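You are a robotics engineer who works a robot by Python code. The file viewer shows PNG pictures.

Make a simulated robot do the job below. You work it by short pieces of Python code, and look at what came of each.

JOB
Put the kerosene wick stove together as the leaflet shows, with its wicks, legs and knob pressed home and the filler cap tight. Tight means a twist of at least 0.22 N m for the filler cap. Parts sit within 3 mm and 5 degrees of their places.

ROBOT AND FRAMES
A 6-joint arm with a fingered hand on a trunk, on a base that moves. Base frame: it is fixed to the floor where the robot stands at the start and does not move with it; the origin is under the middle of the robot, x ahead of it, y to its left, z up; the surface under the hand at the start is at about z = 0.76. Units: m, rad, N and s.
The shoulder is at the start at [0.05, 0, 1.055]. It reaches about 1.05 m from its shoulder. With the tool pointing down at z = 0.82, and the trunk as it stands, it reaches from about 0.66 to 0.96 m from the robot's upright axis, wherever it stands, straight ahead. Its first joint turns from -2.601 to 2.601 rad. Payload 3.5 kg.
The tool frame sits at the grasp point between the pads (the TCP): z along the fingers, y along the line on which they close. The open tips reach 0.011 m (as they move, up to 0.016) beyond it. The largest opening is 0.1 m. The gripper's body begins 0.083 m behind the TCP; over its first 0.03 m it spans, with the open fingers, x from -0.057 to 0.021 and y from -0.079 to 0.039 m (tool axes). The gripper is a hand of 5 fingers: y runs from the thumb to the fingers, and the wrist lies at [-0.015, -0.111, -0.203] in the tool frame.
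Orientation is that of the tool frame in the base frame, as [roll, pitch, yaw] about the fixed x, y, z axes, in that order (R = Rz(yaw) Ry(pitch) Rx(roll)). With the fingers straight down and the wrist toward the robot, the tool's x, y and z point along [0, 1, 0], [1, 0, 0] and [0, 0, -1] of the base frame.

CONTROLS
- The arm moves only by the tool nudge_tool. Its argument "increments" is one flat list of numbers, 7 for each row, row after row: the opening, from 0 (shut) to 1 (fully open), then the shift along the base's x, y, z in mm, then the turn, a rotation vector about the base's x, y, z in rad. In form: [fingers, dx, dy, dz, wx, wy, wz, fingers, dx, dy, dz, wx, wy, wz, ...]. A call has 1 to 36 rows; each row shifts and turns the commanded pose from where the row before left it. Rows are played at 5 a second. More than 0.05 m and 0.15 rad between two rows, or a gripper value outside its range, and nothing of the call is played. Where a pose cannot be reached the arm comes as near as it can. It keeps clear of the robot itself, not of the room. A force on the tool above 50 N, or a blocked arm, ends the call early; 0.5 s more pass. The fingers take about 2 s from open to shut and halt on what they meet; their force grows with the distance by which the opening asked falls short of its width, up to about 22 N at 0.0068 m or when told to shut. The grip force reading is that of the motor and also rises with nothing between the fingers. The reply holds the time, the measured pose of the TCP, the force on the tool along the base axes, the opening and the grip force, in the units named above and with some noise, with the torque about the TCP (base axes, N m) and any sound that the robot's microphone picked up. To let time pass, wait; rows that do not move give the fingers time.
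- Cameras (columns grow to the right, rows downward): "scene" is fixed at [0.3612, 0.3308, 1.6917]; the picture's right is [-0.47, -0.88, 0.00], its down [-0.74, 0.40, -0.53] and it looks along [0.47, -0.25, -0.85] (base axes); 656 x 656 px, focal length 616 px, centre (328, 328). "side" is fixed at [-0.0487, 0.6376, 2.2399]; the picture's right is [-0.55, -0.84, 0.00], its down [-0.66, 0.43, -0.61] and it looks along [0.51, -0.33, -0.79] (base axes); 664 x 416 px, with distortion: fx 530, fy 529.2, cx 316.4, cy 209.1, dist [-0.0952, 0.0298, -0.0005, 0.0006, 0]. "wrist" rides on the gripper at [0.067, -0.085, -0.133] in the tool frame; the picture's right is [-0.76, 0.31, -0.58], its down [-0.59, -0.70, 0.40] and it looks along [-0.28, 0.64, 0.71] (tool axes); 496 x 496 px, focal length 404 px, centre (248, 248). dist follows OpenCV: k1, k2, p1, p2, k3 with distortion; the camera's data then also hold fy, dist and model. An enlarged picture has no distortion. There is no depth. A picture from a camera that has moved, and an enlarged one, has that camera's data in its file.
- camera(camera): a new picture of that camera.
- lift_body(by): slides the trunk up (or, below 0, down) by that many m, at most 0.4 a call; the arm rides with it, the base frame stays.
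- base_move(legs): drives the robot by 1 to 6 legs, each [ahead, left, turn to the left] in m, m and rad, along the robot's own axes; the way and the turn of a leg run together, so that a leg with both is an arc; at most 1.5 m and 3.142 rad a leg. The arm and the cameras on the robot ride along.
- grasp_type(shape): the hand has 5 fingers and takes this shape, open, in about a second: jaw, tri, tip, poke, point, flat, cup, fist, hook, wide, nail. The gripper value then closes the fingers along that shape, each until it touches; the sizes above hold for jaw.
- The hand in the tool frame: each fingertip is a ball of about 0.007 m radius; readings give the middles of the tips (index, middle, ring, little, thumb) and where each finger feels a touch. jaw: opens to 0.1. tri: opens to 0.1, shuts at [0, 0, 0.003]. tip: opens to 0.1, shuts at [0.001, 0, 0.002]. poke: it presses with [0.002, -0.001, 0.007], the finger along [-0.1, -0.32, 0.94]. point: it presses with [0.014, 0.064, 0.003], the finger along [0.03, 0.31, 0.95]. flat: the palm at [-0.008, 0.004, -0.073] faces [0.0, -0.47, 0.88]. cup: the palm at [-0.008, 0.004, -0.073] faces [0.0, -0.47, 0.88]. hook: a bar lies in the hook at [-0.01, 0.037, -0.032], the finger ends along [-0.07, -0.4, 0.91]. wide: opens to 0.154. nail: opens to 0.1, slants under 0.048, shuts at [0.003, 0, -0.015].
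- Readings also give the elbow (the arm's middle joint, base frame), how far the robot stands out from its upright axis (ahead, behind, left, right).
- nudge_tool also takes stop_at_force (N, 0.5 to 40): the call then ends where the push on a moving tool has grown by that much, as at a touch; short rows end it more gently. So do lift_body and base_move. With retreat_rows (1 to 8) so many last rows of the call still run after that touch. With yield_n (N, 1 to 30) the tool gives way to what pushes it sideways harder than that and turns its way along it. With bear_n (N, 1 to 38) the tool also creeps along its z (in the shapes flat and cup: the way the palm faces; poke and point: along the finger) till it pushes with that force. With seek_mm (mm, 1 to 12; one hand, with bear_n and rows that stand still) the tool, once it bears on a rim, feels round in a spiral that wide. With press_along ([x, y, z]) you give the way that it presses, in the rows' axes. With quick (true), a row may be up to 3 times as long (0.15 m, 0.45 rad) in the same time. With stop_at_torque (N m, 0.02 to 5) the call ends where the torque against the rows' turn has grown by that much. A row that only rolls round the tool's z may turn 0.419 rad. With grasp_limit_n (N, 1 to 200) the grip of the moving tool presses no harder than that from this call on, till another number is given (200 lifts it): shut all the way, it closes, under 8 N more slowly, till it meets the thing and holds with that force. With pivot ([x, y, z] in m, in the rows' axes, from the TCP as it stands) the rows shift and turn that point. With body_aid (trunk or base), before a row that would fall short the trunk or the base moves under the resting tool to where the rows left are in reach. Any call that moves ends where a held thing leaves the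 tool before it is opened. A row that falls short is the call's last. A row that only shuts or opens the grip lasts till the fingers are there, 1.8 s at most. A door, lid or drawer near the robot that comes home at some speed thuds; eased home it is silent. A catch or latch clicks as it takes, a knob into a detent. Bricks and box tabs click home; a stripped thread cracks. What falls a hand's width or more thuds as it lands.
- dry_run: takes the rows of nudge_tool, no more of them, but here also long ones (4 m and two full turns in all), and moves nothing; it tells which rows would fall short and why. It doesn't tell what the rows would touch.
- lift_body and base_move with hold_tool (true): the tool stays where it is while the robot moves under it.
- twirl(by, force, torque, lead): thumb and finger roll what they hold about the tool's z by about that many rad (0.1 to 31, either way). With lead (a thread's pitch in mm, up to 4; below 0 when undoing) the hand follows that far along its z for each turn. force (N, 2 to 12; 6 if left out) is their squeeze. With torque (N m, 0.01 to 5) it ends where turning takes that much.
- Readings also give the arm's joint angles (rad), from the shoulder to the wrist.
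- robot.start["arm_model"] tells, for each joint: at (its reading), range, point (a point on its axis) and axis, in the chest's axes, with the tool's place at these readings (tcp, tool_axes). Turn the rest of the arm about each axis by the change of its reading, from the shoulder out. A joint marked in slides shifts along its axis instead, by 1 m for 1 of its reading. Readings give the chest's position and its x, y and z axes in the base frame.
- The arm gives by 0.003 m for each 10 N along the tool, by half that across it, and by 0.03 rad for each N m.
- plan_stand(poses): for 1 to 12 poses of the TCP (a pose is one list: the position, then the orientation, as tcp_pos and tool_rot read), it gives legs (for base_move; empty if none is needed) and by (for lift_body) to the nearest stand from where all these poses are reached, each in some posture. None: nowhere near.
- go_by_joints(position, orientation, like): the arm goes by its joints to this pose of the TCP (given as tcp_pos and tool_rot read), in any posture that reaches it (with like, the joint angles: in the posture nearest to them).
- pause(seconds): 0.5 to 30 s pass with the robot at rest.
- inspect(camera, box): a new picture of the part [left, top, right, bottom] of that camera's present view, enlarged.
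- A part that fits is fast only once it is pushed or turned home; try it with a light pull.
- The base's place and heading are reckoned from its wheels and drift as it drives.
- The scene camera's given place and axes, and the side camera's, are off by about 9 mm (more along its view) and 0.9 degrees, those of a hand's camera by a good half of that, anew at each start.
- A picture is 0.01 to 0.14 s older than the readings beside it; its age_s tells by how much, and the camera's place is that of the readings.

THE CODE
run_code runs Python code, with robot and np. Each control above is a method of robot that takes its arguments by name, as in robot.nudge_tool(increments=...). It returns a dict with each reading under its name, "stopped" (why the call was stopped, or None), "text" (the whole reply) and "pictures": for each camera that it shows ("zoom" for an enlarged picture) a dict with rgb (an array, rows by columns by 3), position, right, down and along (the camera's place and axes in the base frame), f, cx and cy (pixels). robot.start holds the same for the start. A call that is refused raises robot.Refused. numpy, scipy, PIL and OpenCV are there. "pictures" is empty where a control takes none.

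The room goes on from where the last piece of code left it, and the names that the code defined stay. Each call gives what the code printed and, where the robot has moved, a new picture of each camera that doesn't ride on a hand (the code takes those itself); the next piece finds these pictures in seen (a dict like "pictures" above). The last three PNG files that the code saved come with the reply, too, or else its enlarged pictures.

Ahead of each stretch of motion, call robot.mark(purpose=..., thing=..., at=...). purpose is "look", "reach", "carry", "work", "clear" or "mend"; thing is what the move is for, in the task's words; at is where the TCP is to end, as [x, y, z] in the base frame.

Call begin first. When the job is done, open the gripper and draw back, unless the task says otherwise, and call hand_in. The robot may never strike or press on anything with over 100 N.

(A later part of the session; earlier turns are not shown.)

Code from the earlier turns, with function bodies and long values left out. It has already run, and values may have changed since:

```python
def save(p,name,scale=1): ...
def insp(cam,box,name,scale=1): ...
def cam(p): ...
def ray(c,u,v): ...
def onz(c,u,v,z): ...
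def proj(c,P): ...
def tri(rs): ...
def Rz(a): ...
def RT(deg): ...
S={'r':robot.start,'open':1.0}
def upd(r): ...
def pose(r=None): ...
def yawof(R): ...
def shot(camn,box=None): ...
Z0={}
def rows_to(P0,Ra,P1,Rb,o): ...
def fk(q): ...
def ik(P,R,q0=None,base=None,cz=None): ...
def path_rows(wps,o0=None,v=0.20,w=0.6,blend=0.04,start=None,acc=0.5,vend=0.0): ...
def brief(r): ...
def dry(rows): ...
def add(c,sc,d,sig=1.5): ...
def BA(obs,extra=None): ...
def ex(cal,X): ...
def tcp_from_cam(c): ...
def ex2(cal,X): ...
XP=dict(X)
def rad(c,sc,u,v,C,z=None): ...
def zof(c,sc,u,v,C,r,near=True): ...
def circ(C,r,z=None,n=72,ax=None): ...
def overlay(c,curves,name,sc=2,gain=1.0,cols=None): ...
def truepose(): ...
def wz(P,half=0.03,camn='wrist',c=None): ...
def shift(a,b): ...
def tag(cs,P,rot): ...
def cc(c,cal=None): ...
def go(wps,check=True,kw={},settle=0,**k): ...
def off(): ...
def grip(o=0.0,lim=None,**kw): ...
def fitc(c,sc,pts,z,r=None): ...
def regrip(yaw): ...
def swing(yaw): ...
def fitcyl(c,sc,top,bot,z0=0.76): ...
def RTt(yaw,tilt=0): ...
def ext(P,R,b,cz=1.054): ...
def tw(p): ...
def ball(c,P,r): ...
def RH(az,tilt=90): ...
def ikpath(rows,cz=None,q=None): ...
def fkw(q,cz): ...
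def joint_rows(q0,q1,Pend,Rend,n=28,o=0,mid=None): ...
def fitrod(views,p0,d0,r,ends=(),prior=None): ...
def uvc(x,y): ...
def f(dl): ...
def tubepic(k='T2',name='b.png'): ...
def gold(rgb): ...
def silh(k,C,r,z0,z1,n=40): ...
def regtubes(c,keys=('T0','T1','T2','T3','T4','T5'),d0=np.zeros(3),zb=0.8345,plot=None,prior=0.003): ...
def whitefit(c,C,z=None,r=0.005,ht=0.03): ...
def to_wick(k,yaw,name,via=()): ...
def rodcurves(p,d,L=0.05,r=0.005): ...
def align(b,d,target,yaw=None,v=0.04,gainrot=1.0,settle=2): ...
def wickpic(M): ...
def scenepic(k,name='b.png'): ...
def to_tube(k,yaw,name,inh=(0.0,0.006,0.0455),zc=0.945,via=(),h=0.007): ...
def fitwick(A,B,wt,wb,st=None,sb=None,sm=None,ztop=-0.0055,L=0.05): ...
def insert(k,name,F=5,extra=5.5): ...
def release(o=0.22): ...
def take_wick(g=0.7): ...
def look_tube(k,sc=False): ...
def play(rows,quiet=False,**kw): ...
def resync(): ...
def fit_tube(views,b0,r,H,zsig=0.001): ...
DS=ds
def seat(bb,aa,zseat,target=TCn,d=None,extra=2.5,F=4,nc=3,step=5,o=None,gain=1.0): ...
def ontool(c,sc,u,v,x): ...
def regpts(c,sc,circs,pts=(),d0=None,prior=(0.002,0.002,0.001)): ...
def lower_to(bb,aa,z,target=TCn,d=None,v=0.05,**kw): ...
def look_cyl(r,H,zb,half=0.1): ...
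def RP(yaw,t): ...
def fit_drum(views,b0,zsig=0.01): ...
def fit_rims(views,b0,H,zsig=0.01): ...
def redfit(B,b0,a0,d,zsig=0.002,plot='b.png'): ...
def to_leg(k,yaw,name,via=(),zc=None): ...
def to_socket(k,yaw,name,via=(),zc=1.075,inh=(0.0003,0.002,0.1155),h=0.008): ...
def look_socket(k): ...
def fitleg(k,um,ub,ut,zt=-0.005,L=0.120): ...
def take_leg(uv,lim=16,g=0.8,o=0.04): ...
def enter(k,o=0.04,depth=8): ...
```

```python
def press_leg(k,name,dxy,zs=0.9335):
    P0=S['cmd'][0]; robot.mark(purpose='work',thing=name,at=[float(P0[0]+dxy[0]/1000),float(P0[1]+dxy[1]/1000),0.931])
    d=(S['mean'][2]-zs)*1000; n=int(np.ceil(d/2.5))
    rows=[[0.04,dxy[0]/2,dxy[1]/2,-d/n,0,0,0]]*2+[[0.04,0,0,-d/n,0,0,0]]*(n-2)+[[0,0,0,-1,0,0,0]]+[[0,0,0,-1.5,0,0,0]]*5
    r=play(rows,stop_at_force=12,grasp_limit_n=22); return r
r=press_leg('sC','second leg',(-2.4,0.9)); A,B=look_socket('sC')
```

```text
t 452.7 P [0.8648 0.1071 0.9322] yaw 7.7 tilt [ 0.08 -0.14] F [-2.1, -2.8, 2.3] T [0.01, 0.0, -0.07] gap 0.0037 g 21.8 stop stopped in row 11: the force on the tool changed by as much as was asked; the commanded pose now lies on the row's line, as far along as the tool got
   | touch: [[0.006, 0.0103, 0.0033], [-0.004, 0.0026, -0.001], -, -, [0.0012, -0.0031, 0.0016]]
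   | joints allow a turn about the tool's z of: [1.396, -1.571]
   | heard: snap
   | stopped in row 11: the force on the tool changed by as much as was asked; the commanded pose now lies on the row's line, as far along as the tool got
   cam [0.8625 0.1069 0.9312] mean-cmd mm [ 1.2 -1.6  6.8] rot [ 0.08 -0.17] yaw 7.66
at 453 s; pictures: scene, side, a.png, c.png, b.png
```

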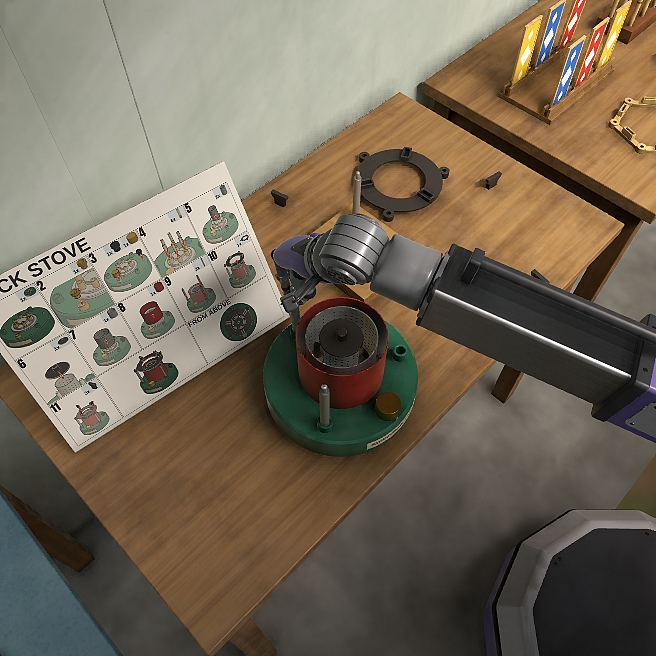

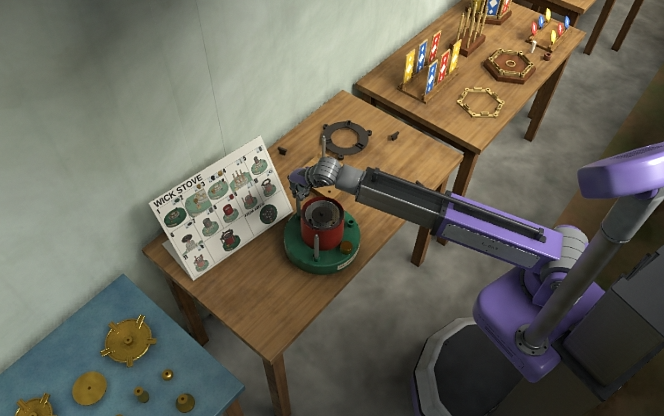

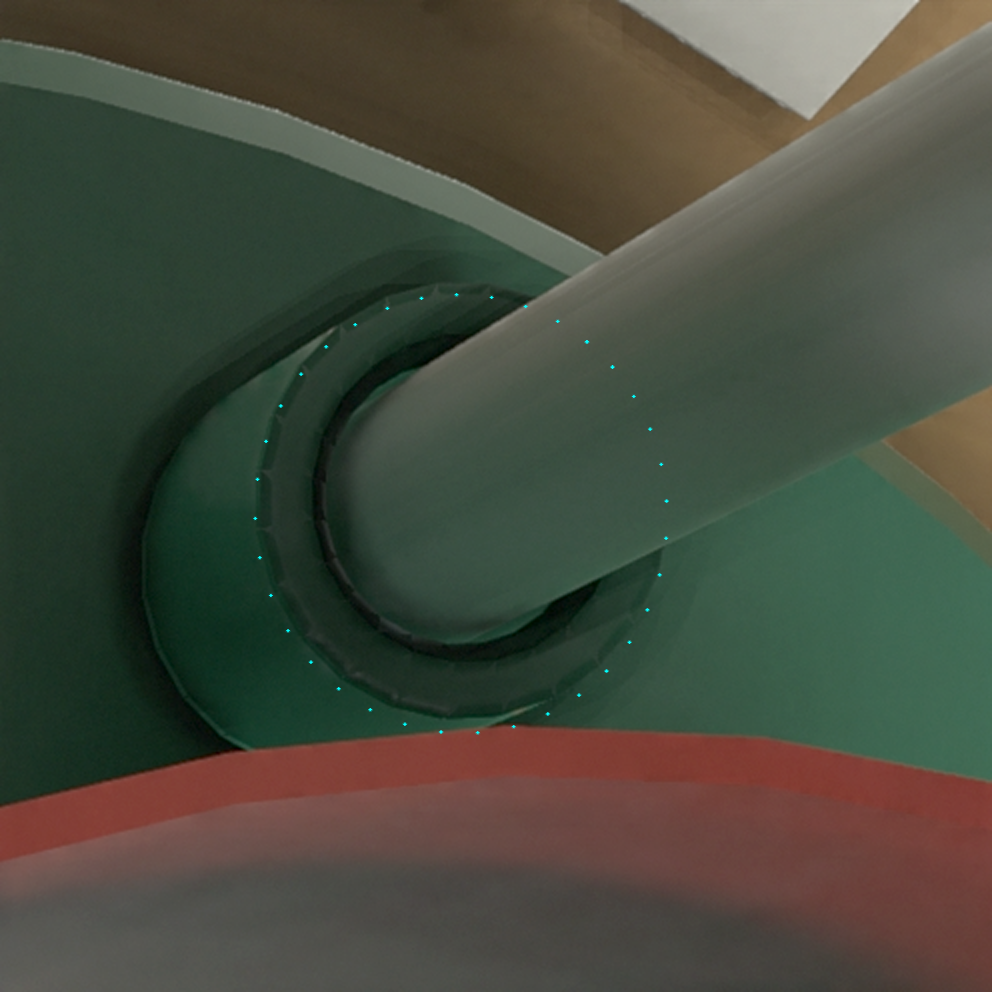

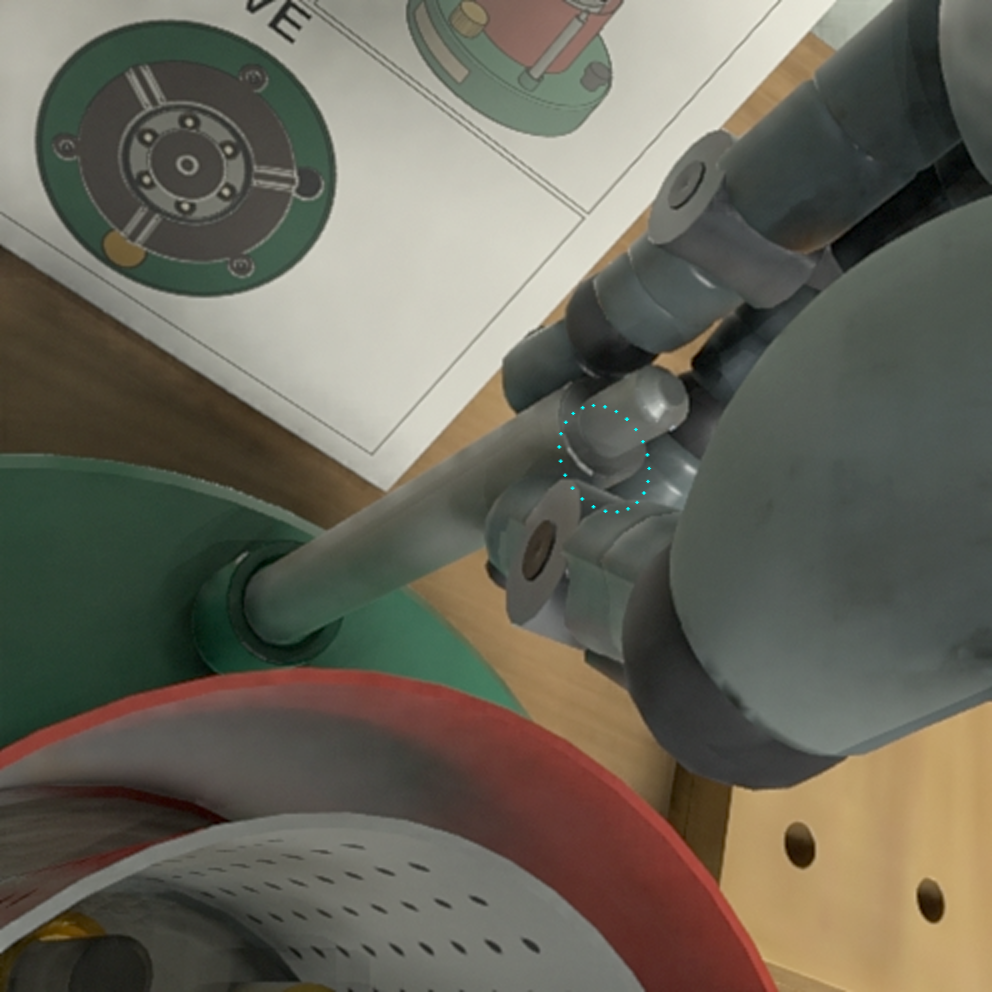

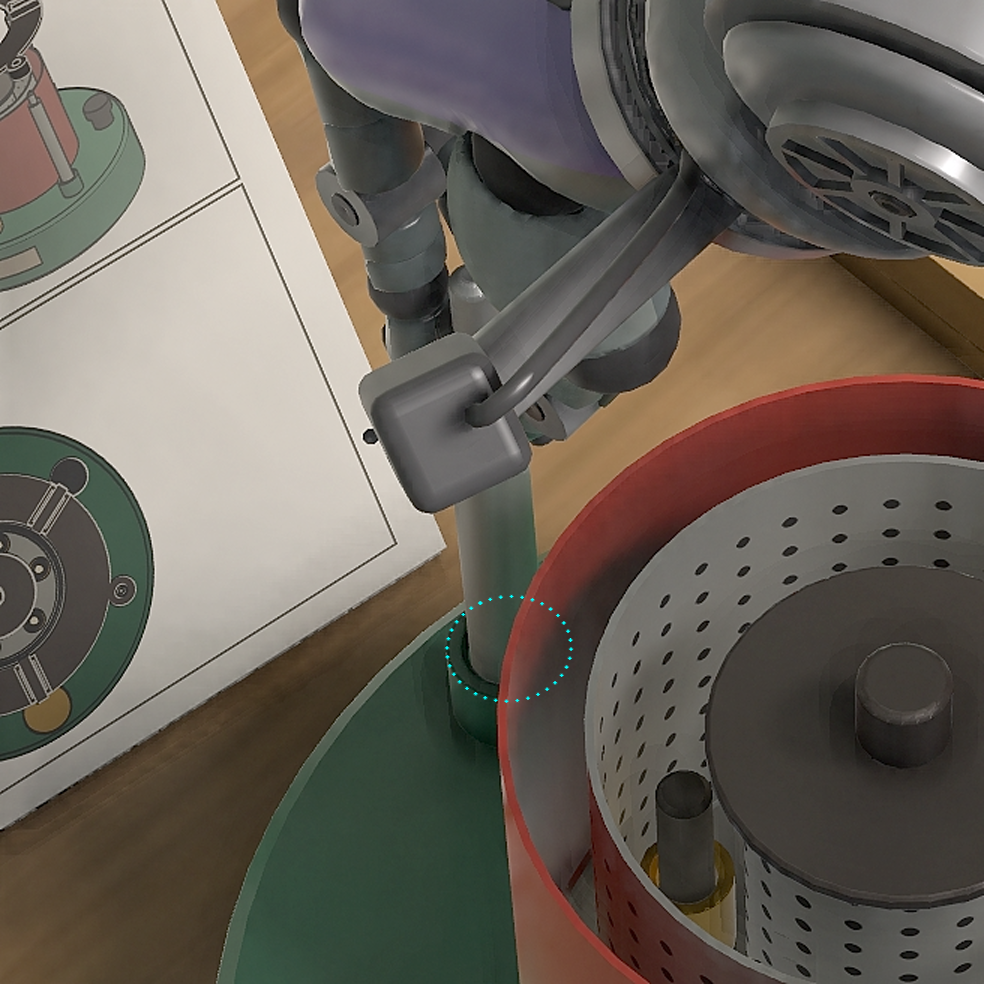

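```python
P0=S['cmd'][0].copy()
robot.mark(purpose='clear',thing='second leg',at=[float(P0[0]),float(P0[1]),0.99])
release(0.17)
A,B=to_leg('l2',5,'third leg',via=[(np.r_[P0[:2],0.995],None,0.22)])
C=wz(XP['sC']+[0,0,0.055],0.08,'scene'); overlay(C,[circ(XP['sC']+DS,.0115,n=24),circ(XP['sC']+DS,.007,z=0.9375,n=24),circ(XP['sC']+DS,.004,z=0.950,n=12)],'c.png',sc=1.5,gain=1.3)
```

```text
t 458.0 P [ 1.0659 -0.1237  0.9131] yaw 5.5 tilt [0.16 0.11] F [0.8, 0.0, 0.3] T [0.01, 0.0, -0.01] gap 0.0284 g 0.0 stop None
   | mean force: [0.22, 0.08, -0.45]
   | joints allow a turn about the tool's z of: [0.873, -0.873]
   cam [ 1.0653 -0.1257  0.913 ] mean-cmd mm [-1.3  3.1 -2. ] rot [0.2  0.09] yaw 5.53
at 458 s; pictures: scene, side, a.png, b.png, c.png
```

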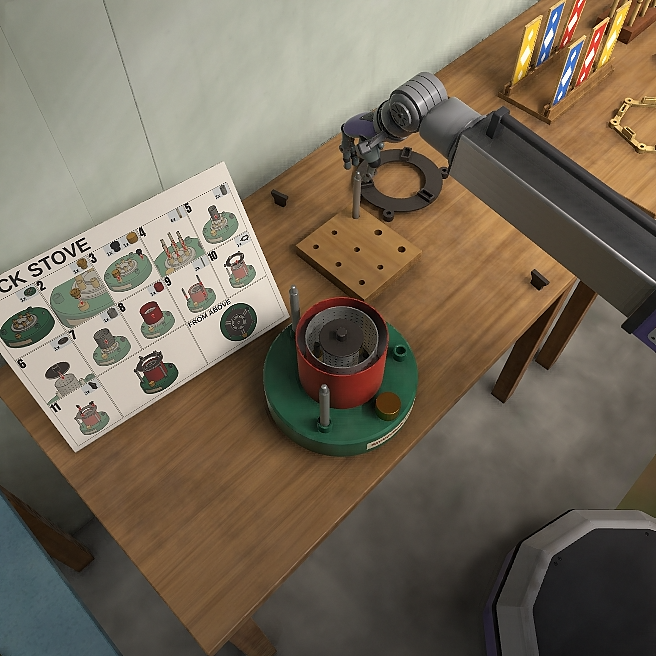

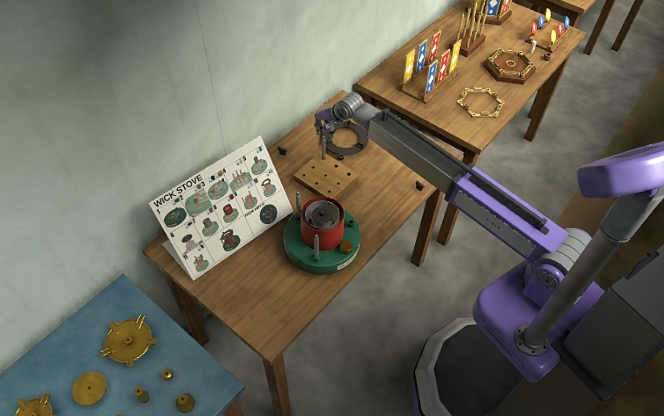

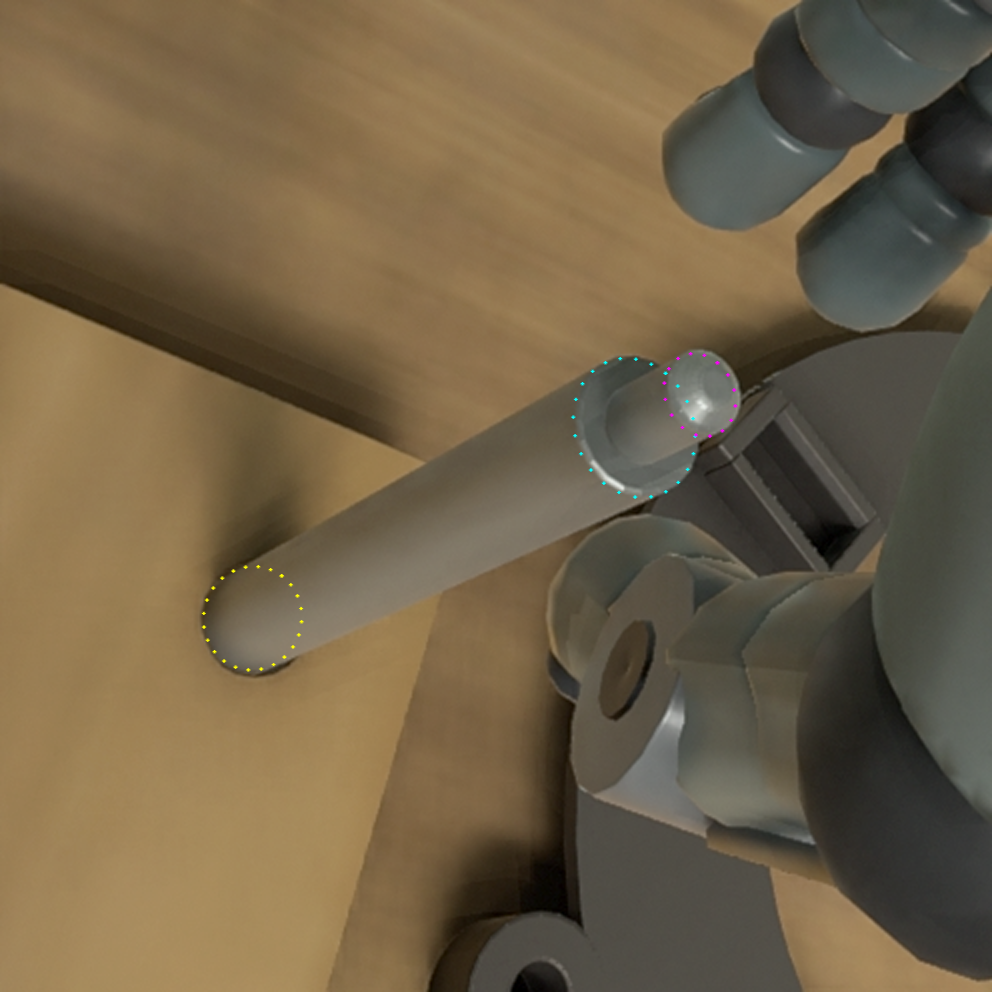

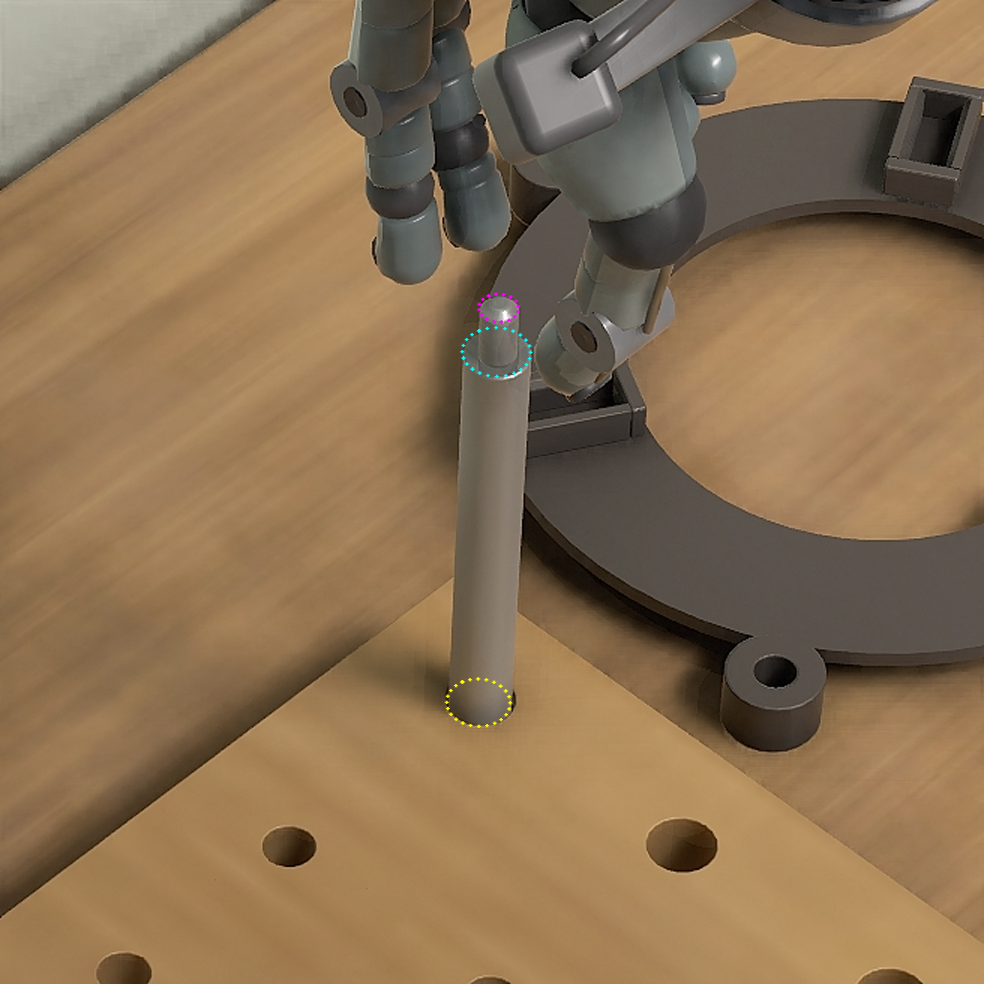

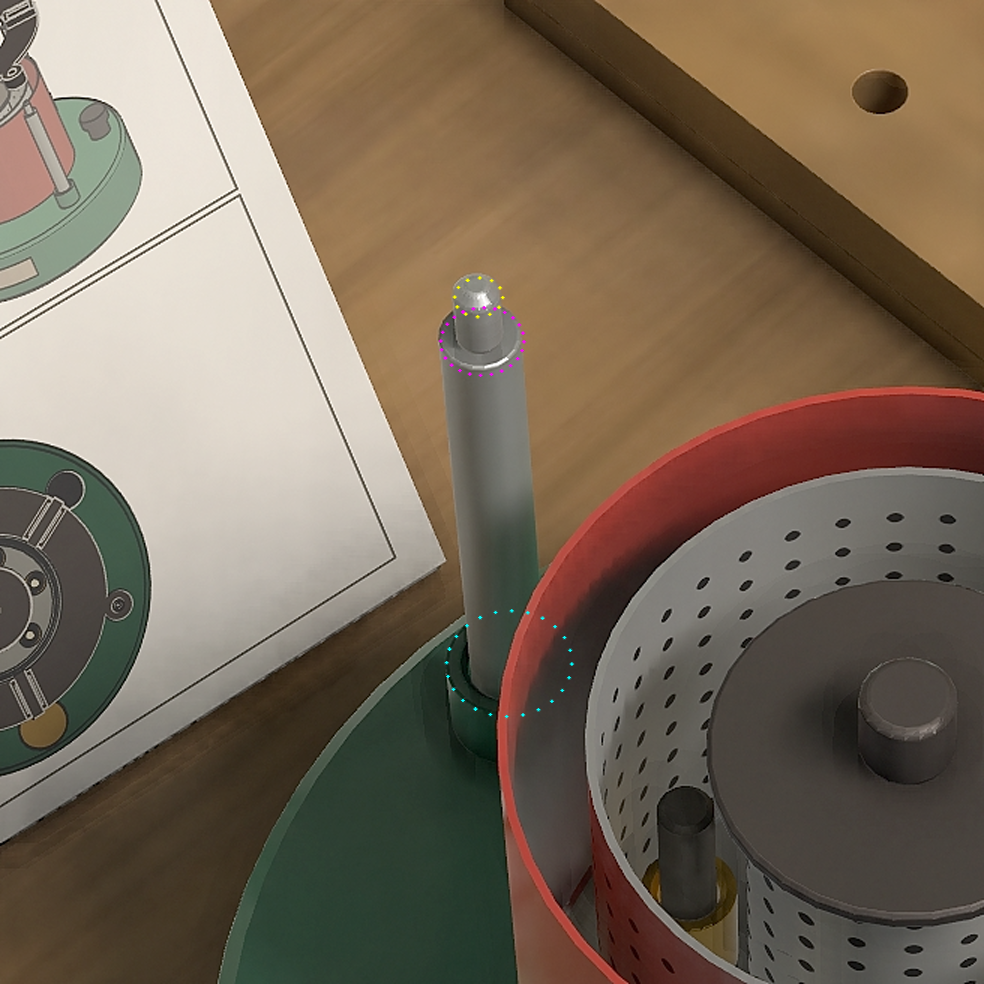

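```python
Z0['ringw1']=shot('wrist')
CL=np.array([0.0,0.0025,0.003])
A2=take_leg((637,427))
Z0['ringw2']=shot('wrist')
```

```text
leg [ 1.0699 -0.127   0.887 ] in tool [-0.0018  0.0045  0.0259]
dl [  1.6916  -1.2103 -31.0287]
t 459.1 P [ 1.0678 -0.1259  0.8821] yaw 5.5 tilt [0.16 0.11] F [-0.1, 0.2, 0.2] T [-0.01, 0.03, -0.04] gap 0.0245 g 0.1 stop None
   | joints allow a turn about the tool's z of: [0.873, -0.698]
   cam [ 1.0679 -0.126   0.8831] mean-cmd mm [-0.3  2.2 -0.8] rot [0.28 0.12] yaw 5.43
t 460.9 P [ 1.0679 -0.1259  0.8822] yaw 5.5 tilt [0.16 0.11] F [0.5, 0.2, -0.2] T [0.0, 0.01, 0.02] gap 0.0113 g 8.6 stop None
   | mean force: [0.09, -0.01, 0.17]
   | touch: [[0.0048, 0.0076, 0.0031], [-0.0049, 0.0057, 0.003], -, -, [-0.0007, -0.0061, 0.0017]]
   | joints allow a turn about the tool's z of: [0.873, -0.698]
   cam [ 1.0679 -0.126   0.8831] mean-cmd mm [-0.2  1.5 -0.5] rot [0.28 0.13] yaw 5.44
[0.0079, 0.0111, 0.0029] [-0.0081, 0.0093, 0.003] [0.0001, -0.0117, 0.0022]
at 461 s; pictures: scene, side, a.png
```

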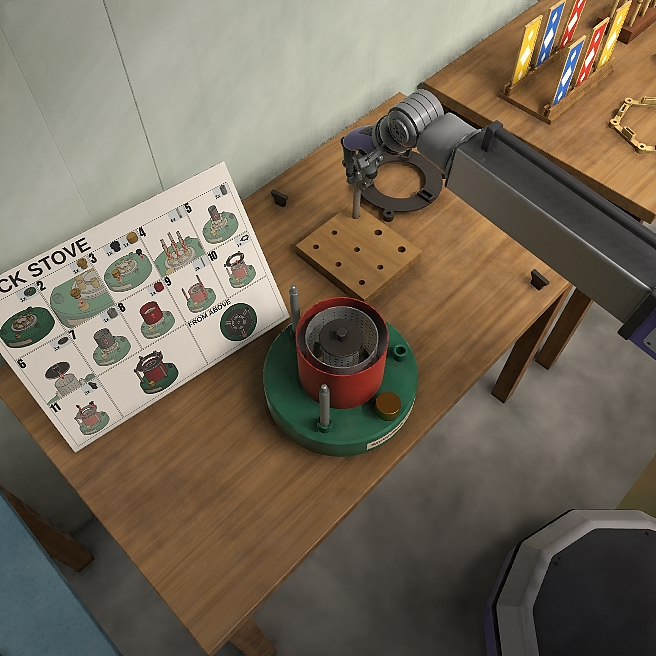

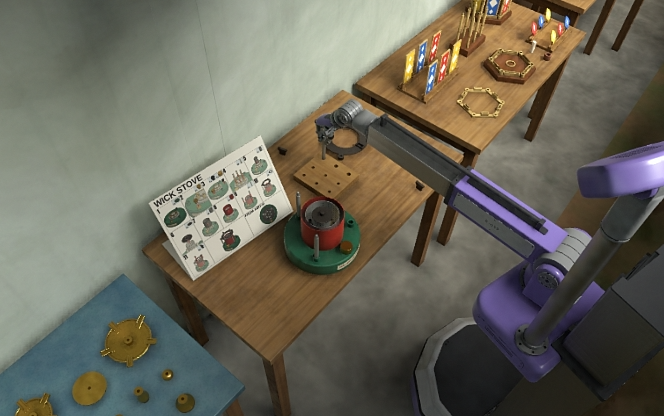

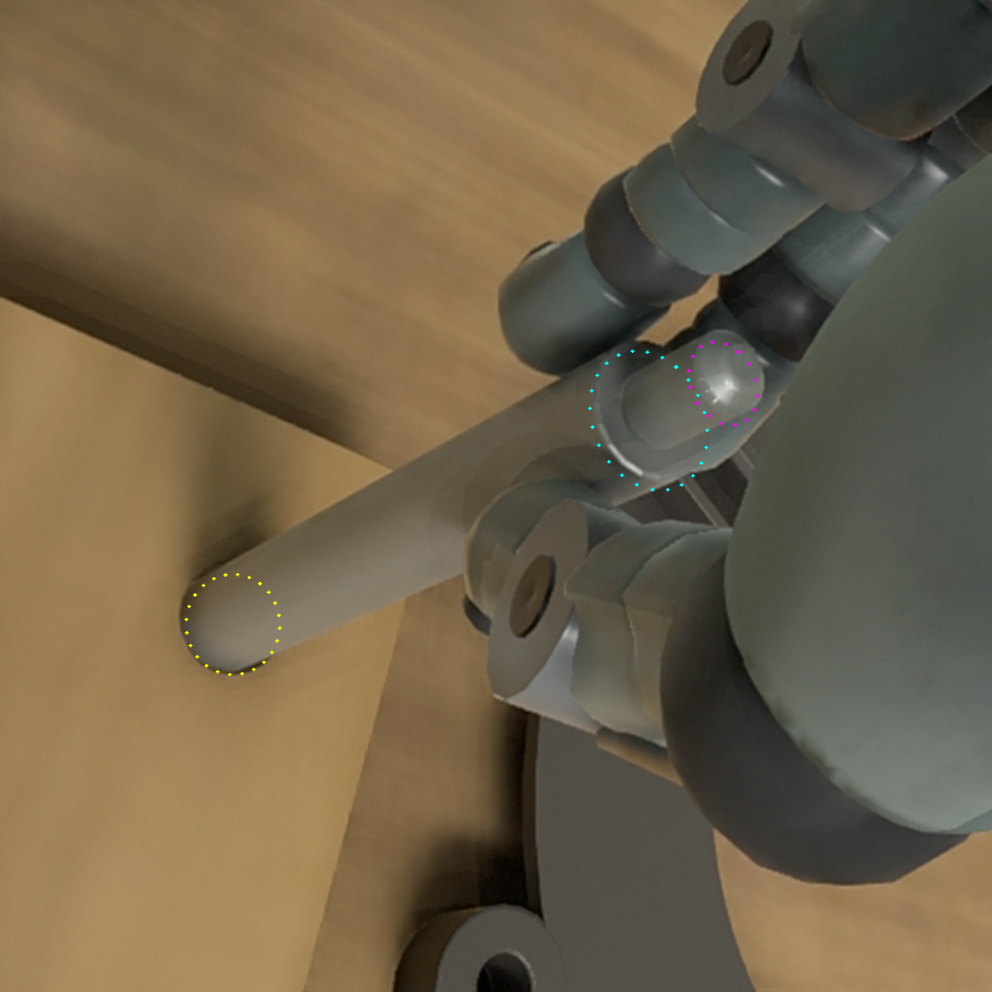

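```python
A,B=to_socket('sB',3,'third leg',zc=0.99,inh=(0.0003,0.002,0.1152),h=0.006)
```

```text
t 465.2 P [ 0.7443 -0.0158  0.9569] yaw 3.2 tilt [-0.14  0.37] F [-0.3, 0.4, -0.3] T [-0.02, 0.05, 0.0] gap 0.0052 g 4.7 stop None
   | mean force: [-0.19, 0.0, -0.49]
   | touch: [[0.0052, 0.0064, 0.0027], [-0.0053, 0.0065, 0.0043], -, -, [-0.0011, -0.0049, 0.003]]
   | joints allow a turn about the tool's z of: [1.396, -1.396]
   cam [ 0.7446 -0.0162  0.957 ] mean-cmd mm [ 0.5  0.1 -1.1] rot [-0.04  0.21] yaw 3.22
[0.0091, 0.0099, 0.0026] [-0.0093, 0.0091, 0.0041] [0.0006, -0.0101, 0.0022]
at 465 s; pictures: scene, side, a.png, c.png, b.png
```

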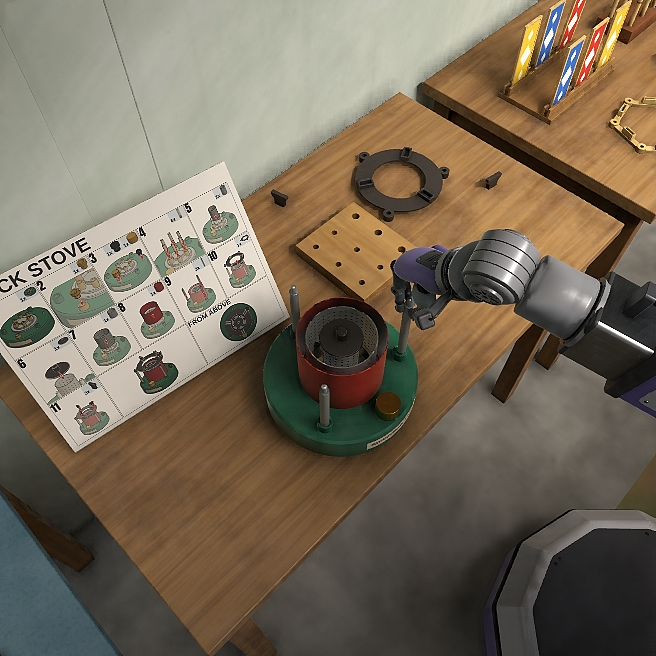

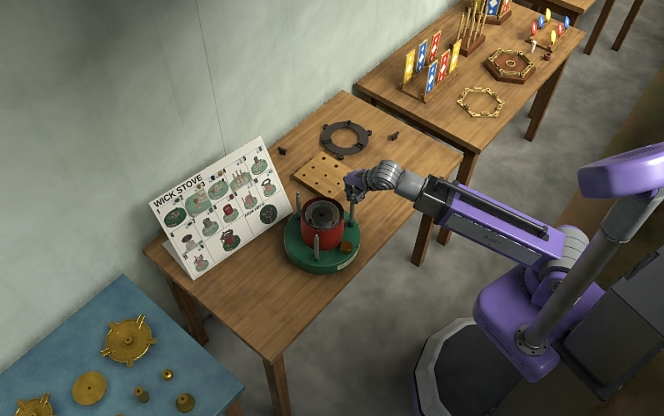

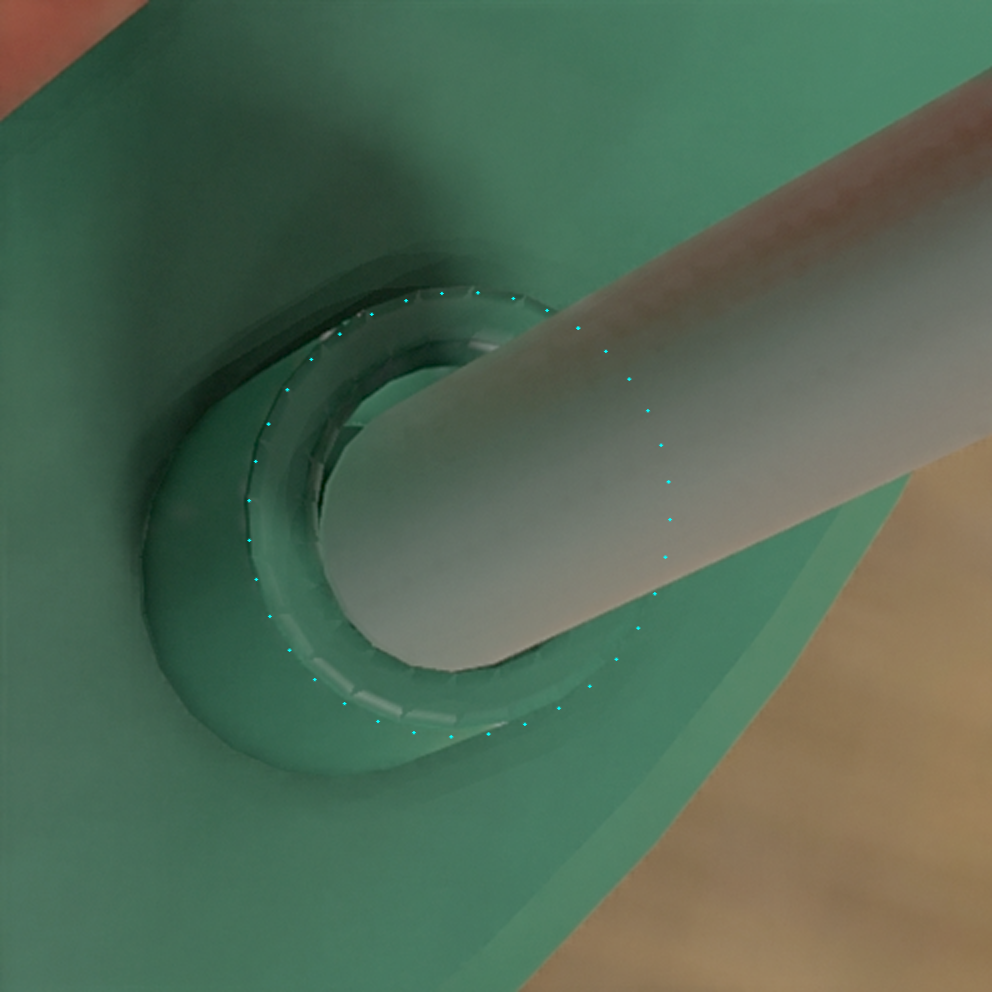

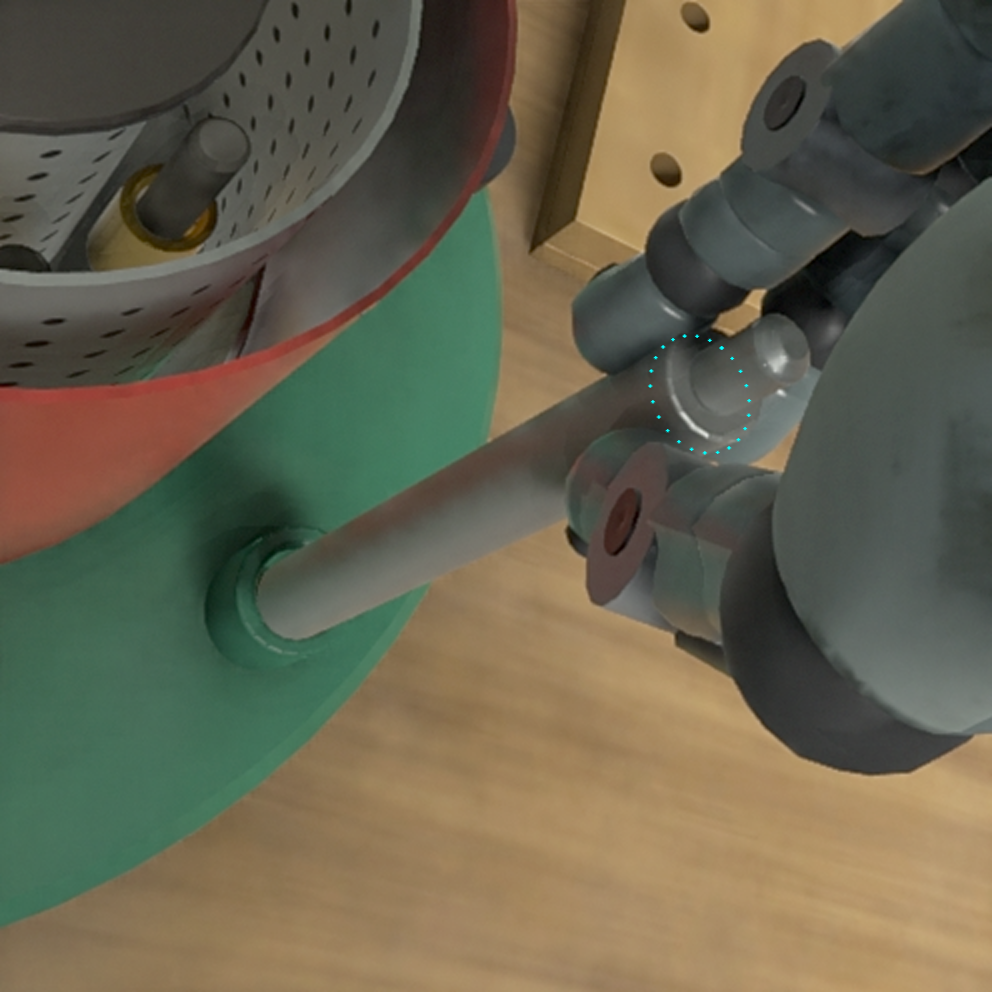

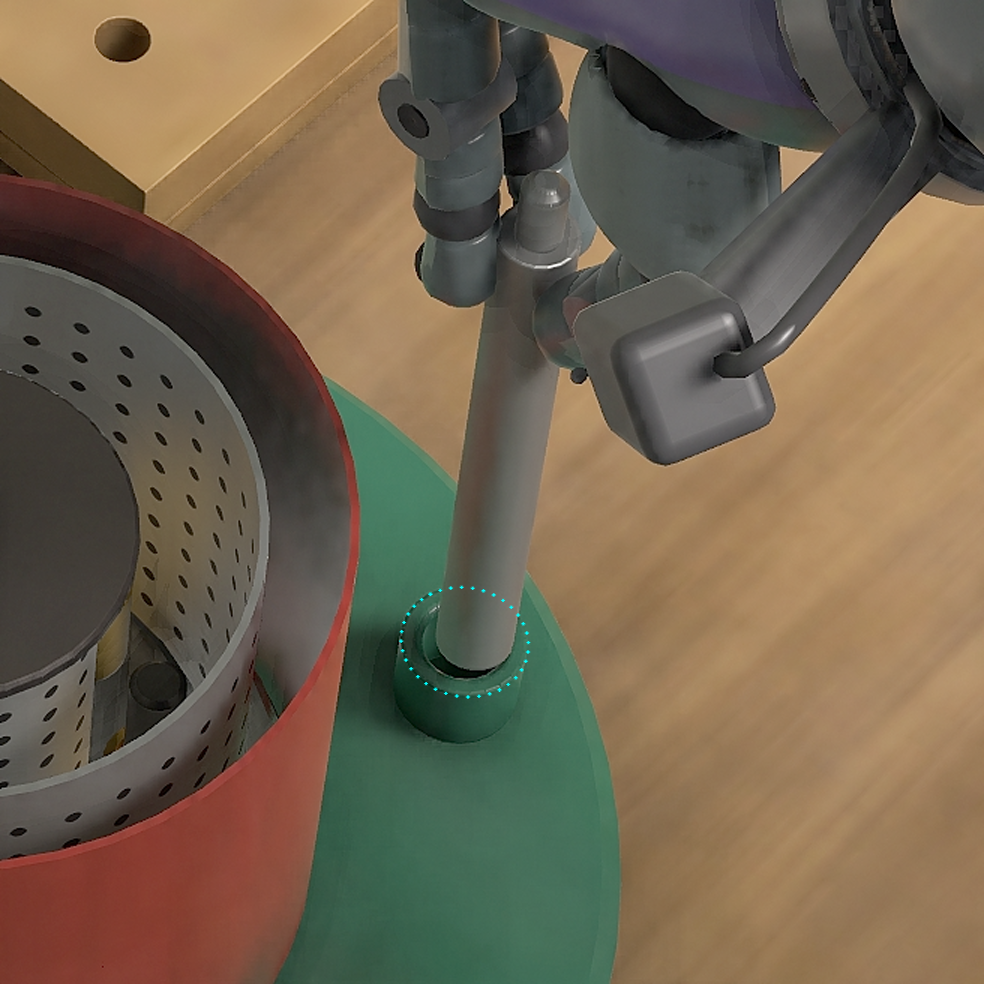

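```python
fitleg('sB',(455,509),(450,534),(716,385),zt=-0.005)
```

```text
socket d [ 0.0006  0.001  -0.0011] top in tool [-0.0011  0.0042 -0.005 ] foot in tool [ 0.0019 -0.0014  0.1148] foot-mouth [-3.1464  0.759   5.6317] top-mouth [  3.0441  -1.856  125.4434]
at 465 s; pictures: a.png
```

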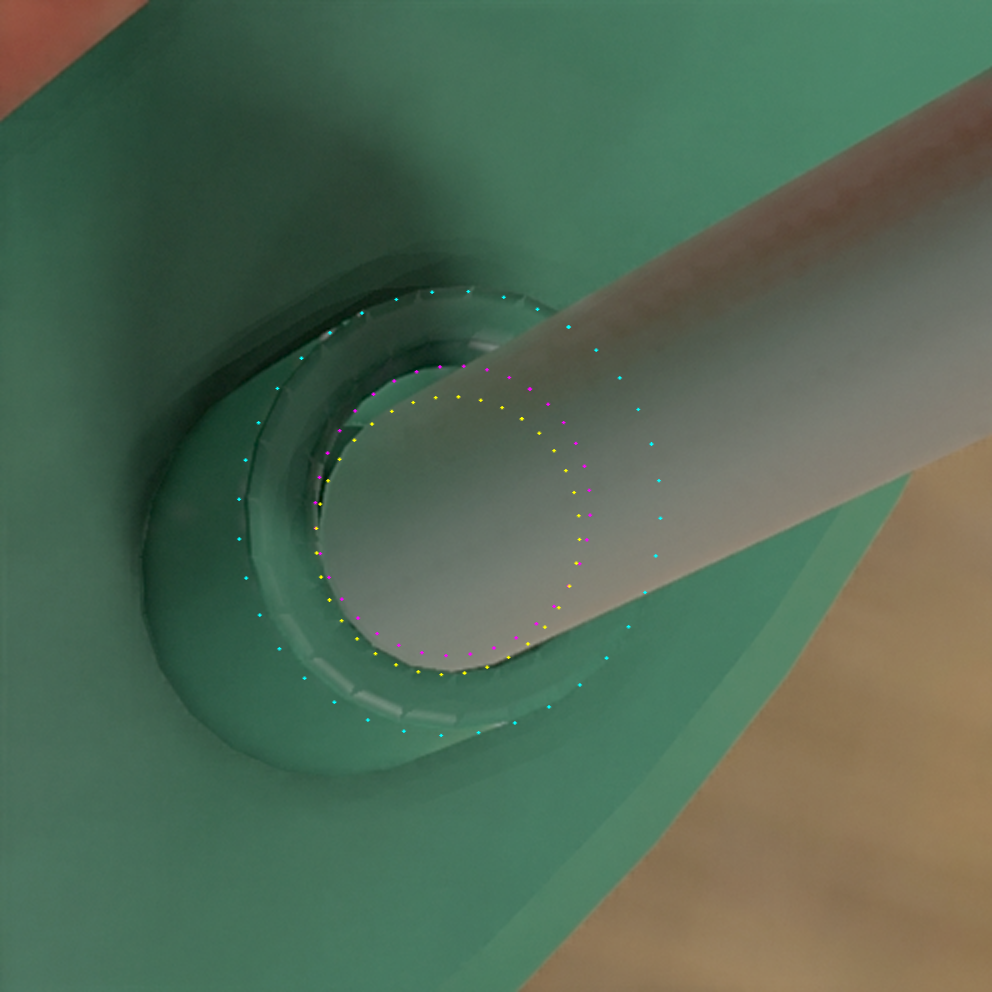

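```python
S['eb']=S['eb']+[0.3,0.1,0]
A,B=enter('sB')
```

```text
t 467.2 P [ 0.7466 -0.0159  0.944 ] yaw 3.2 tilt [-0.14  0.37] F [-0.6, 0.4, -0.2] T [0.0, 0.02, 0.0] gap 0.0069 g 6.8 stop None
   | touch: [[0.006, 0.0063, 0.0032], [-0.0042, 0.0054, 0.003], -, -, [-0.0003, -0.0061, 0.0026]]
   | joints allow a turn about the tool's z of: [1.396, -1.396]
   cam [ 0.748  -0.017   0.9436] mean-cmd mm [ 0.3  0.5 -0.3] rot [-0.07  0.29] yaw 3.20
at 467 s; pictures: scene, side, a.png, c.png, b.png
```

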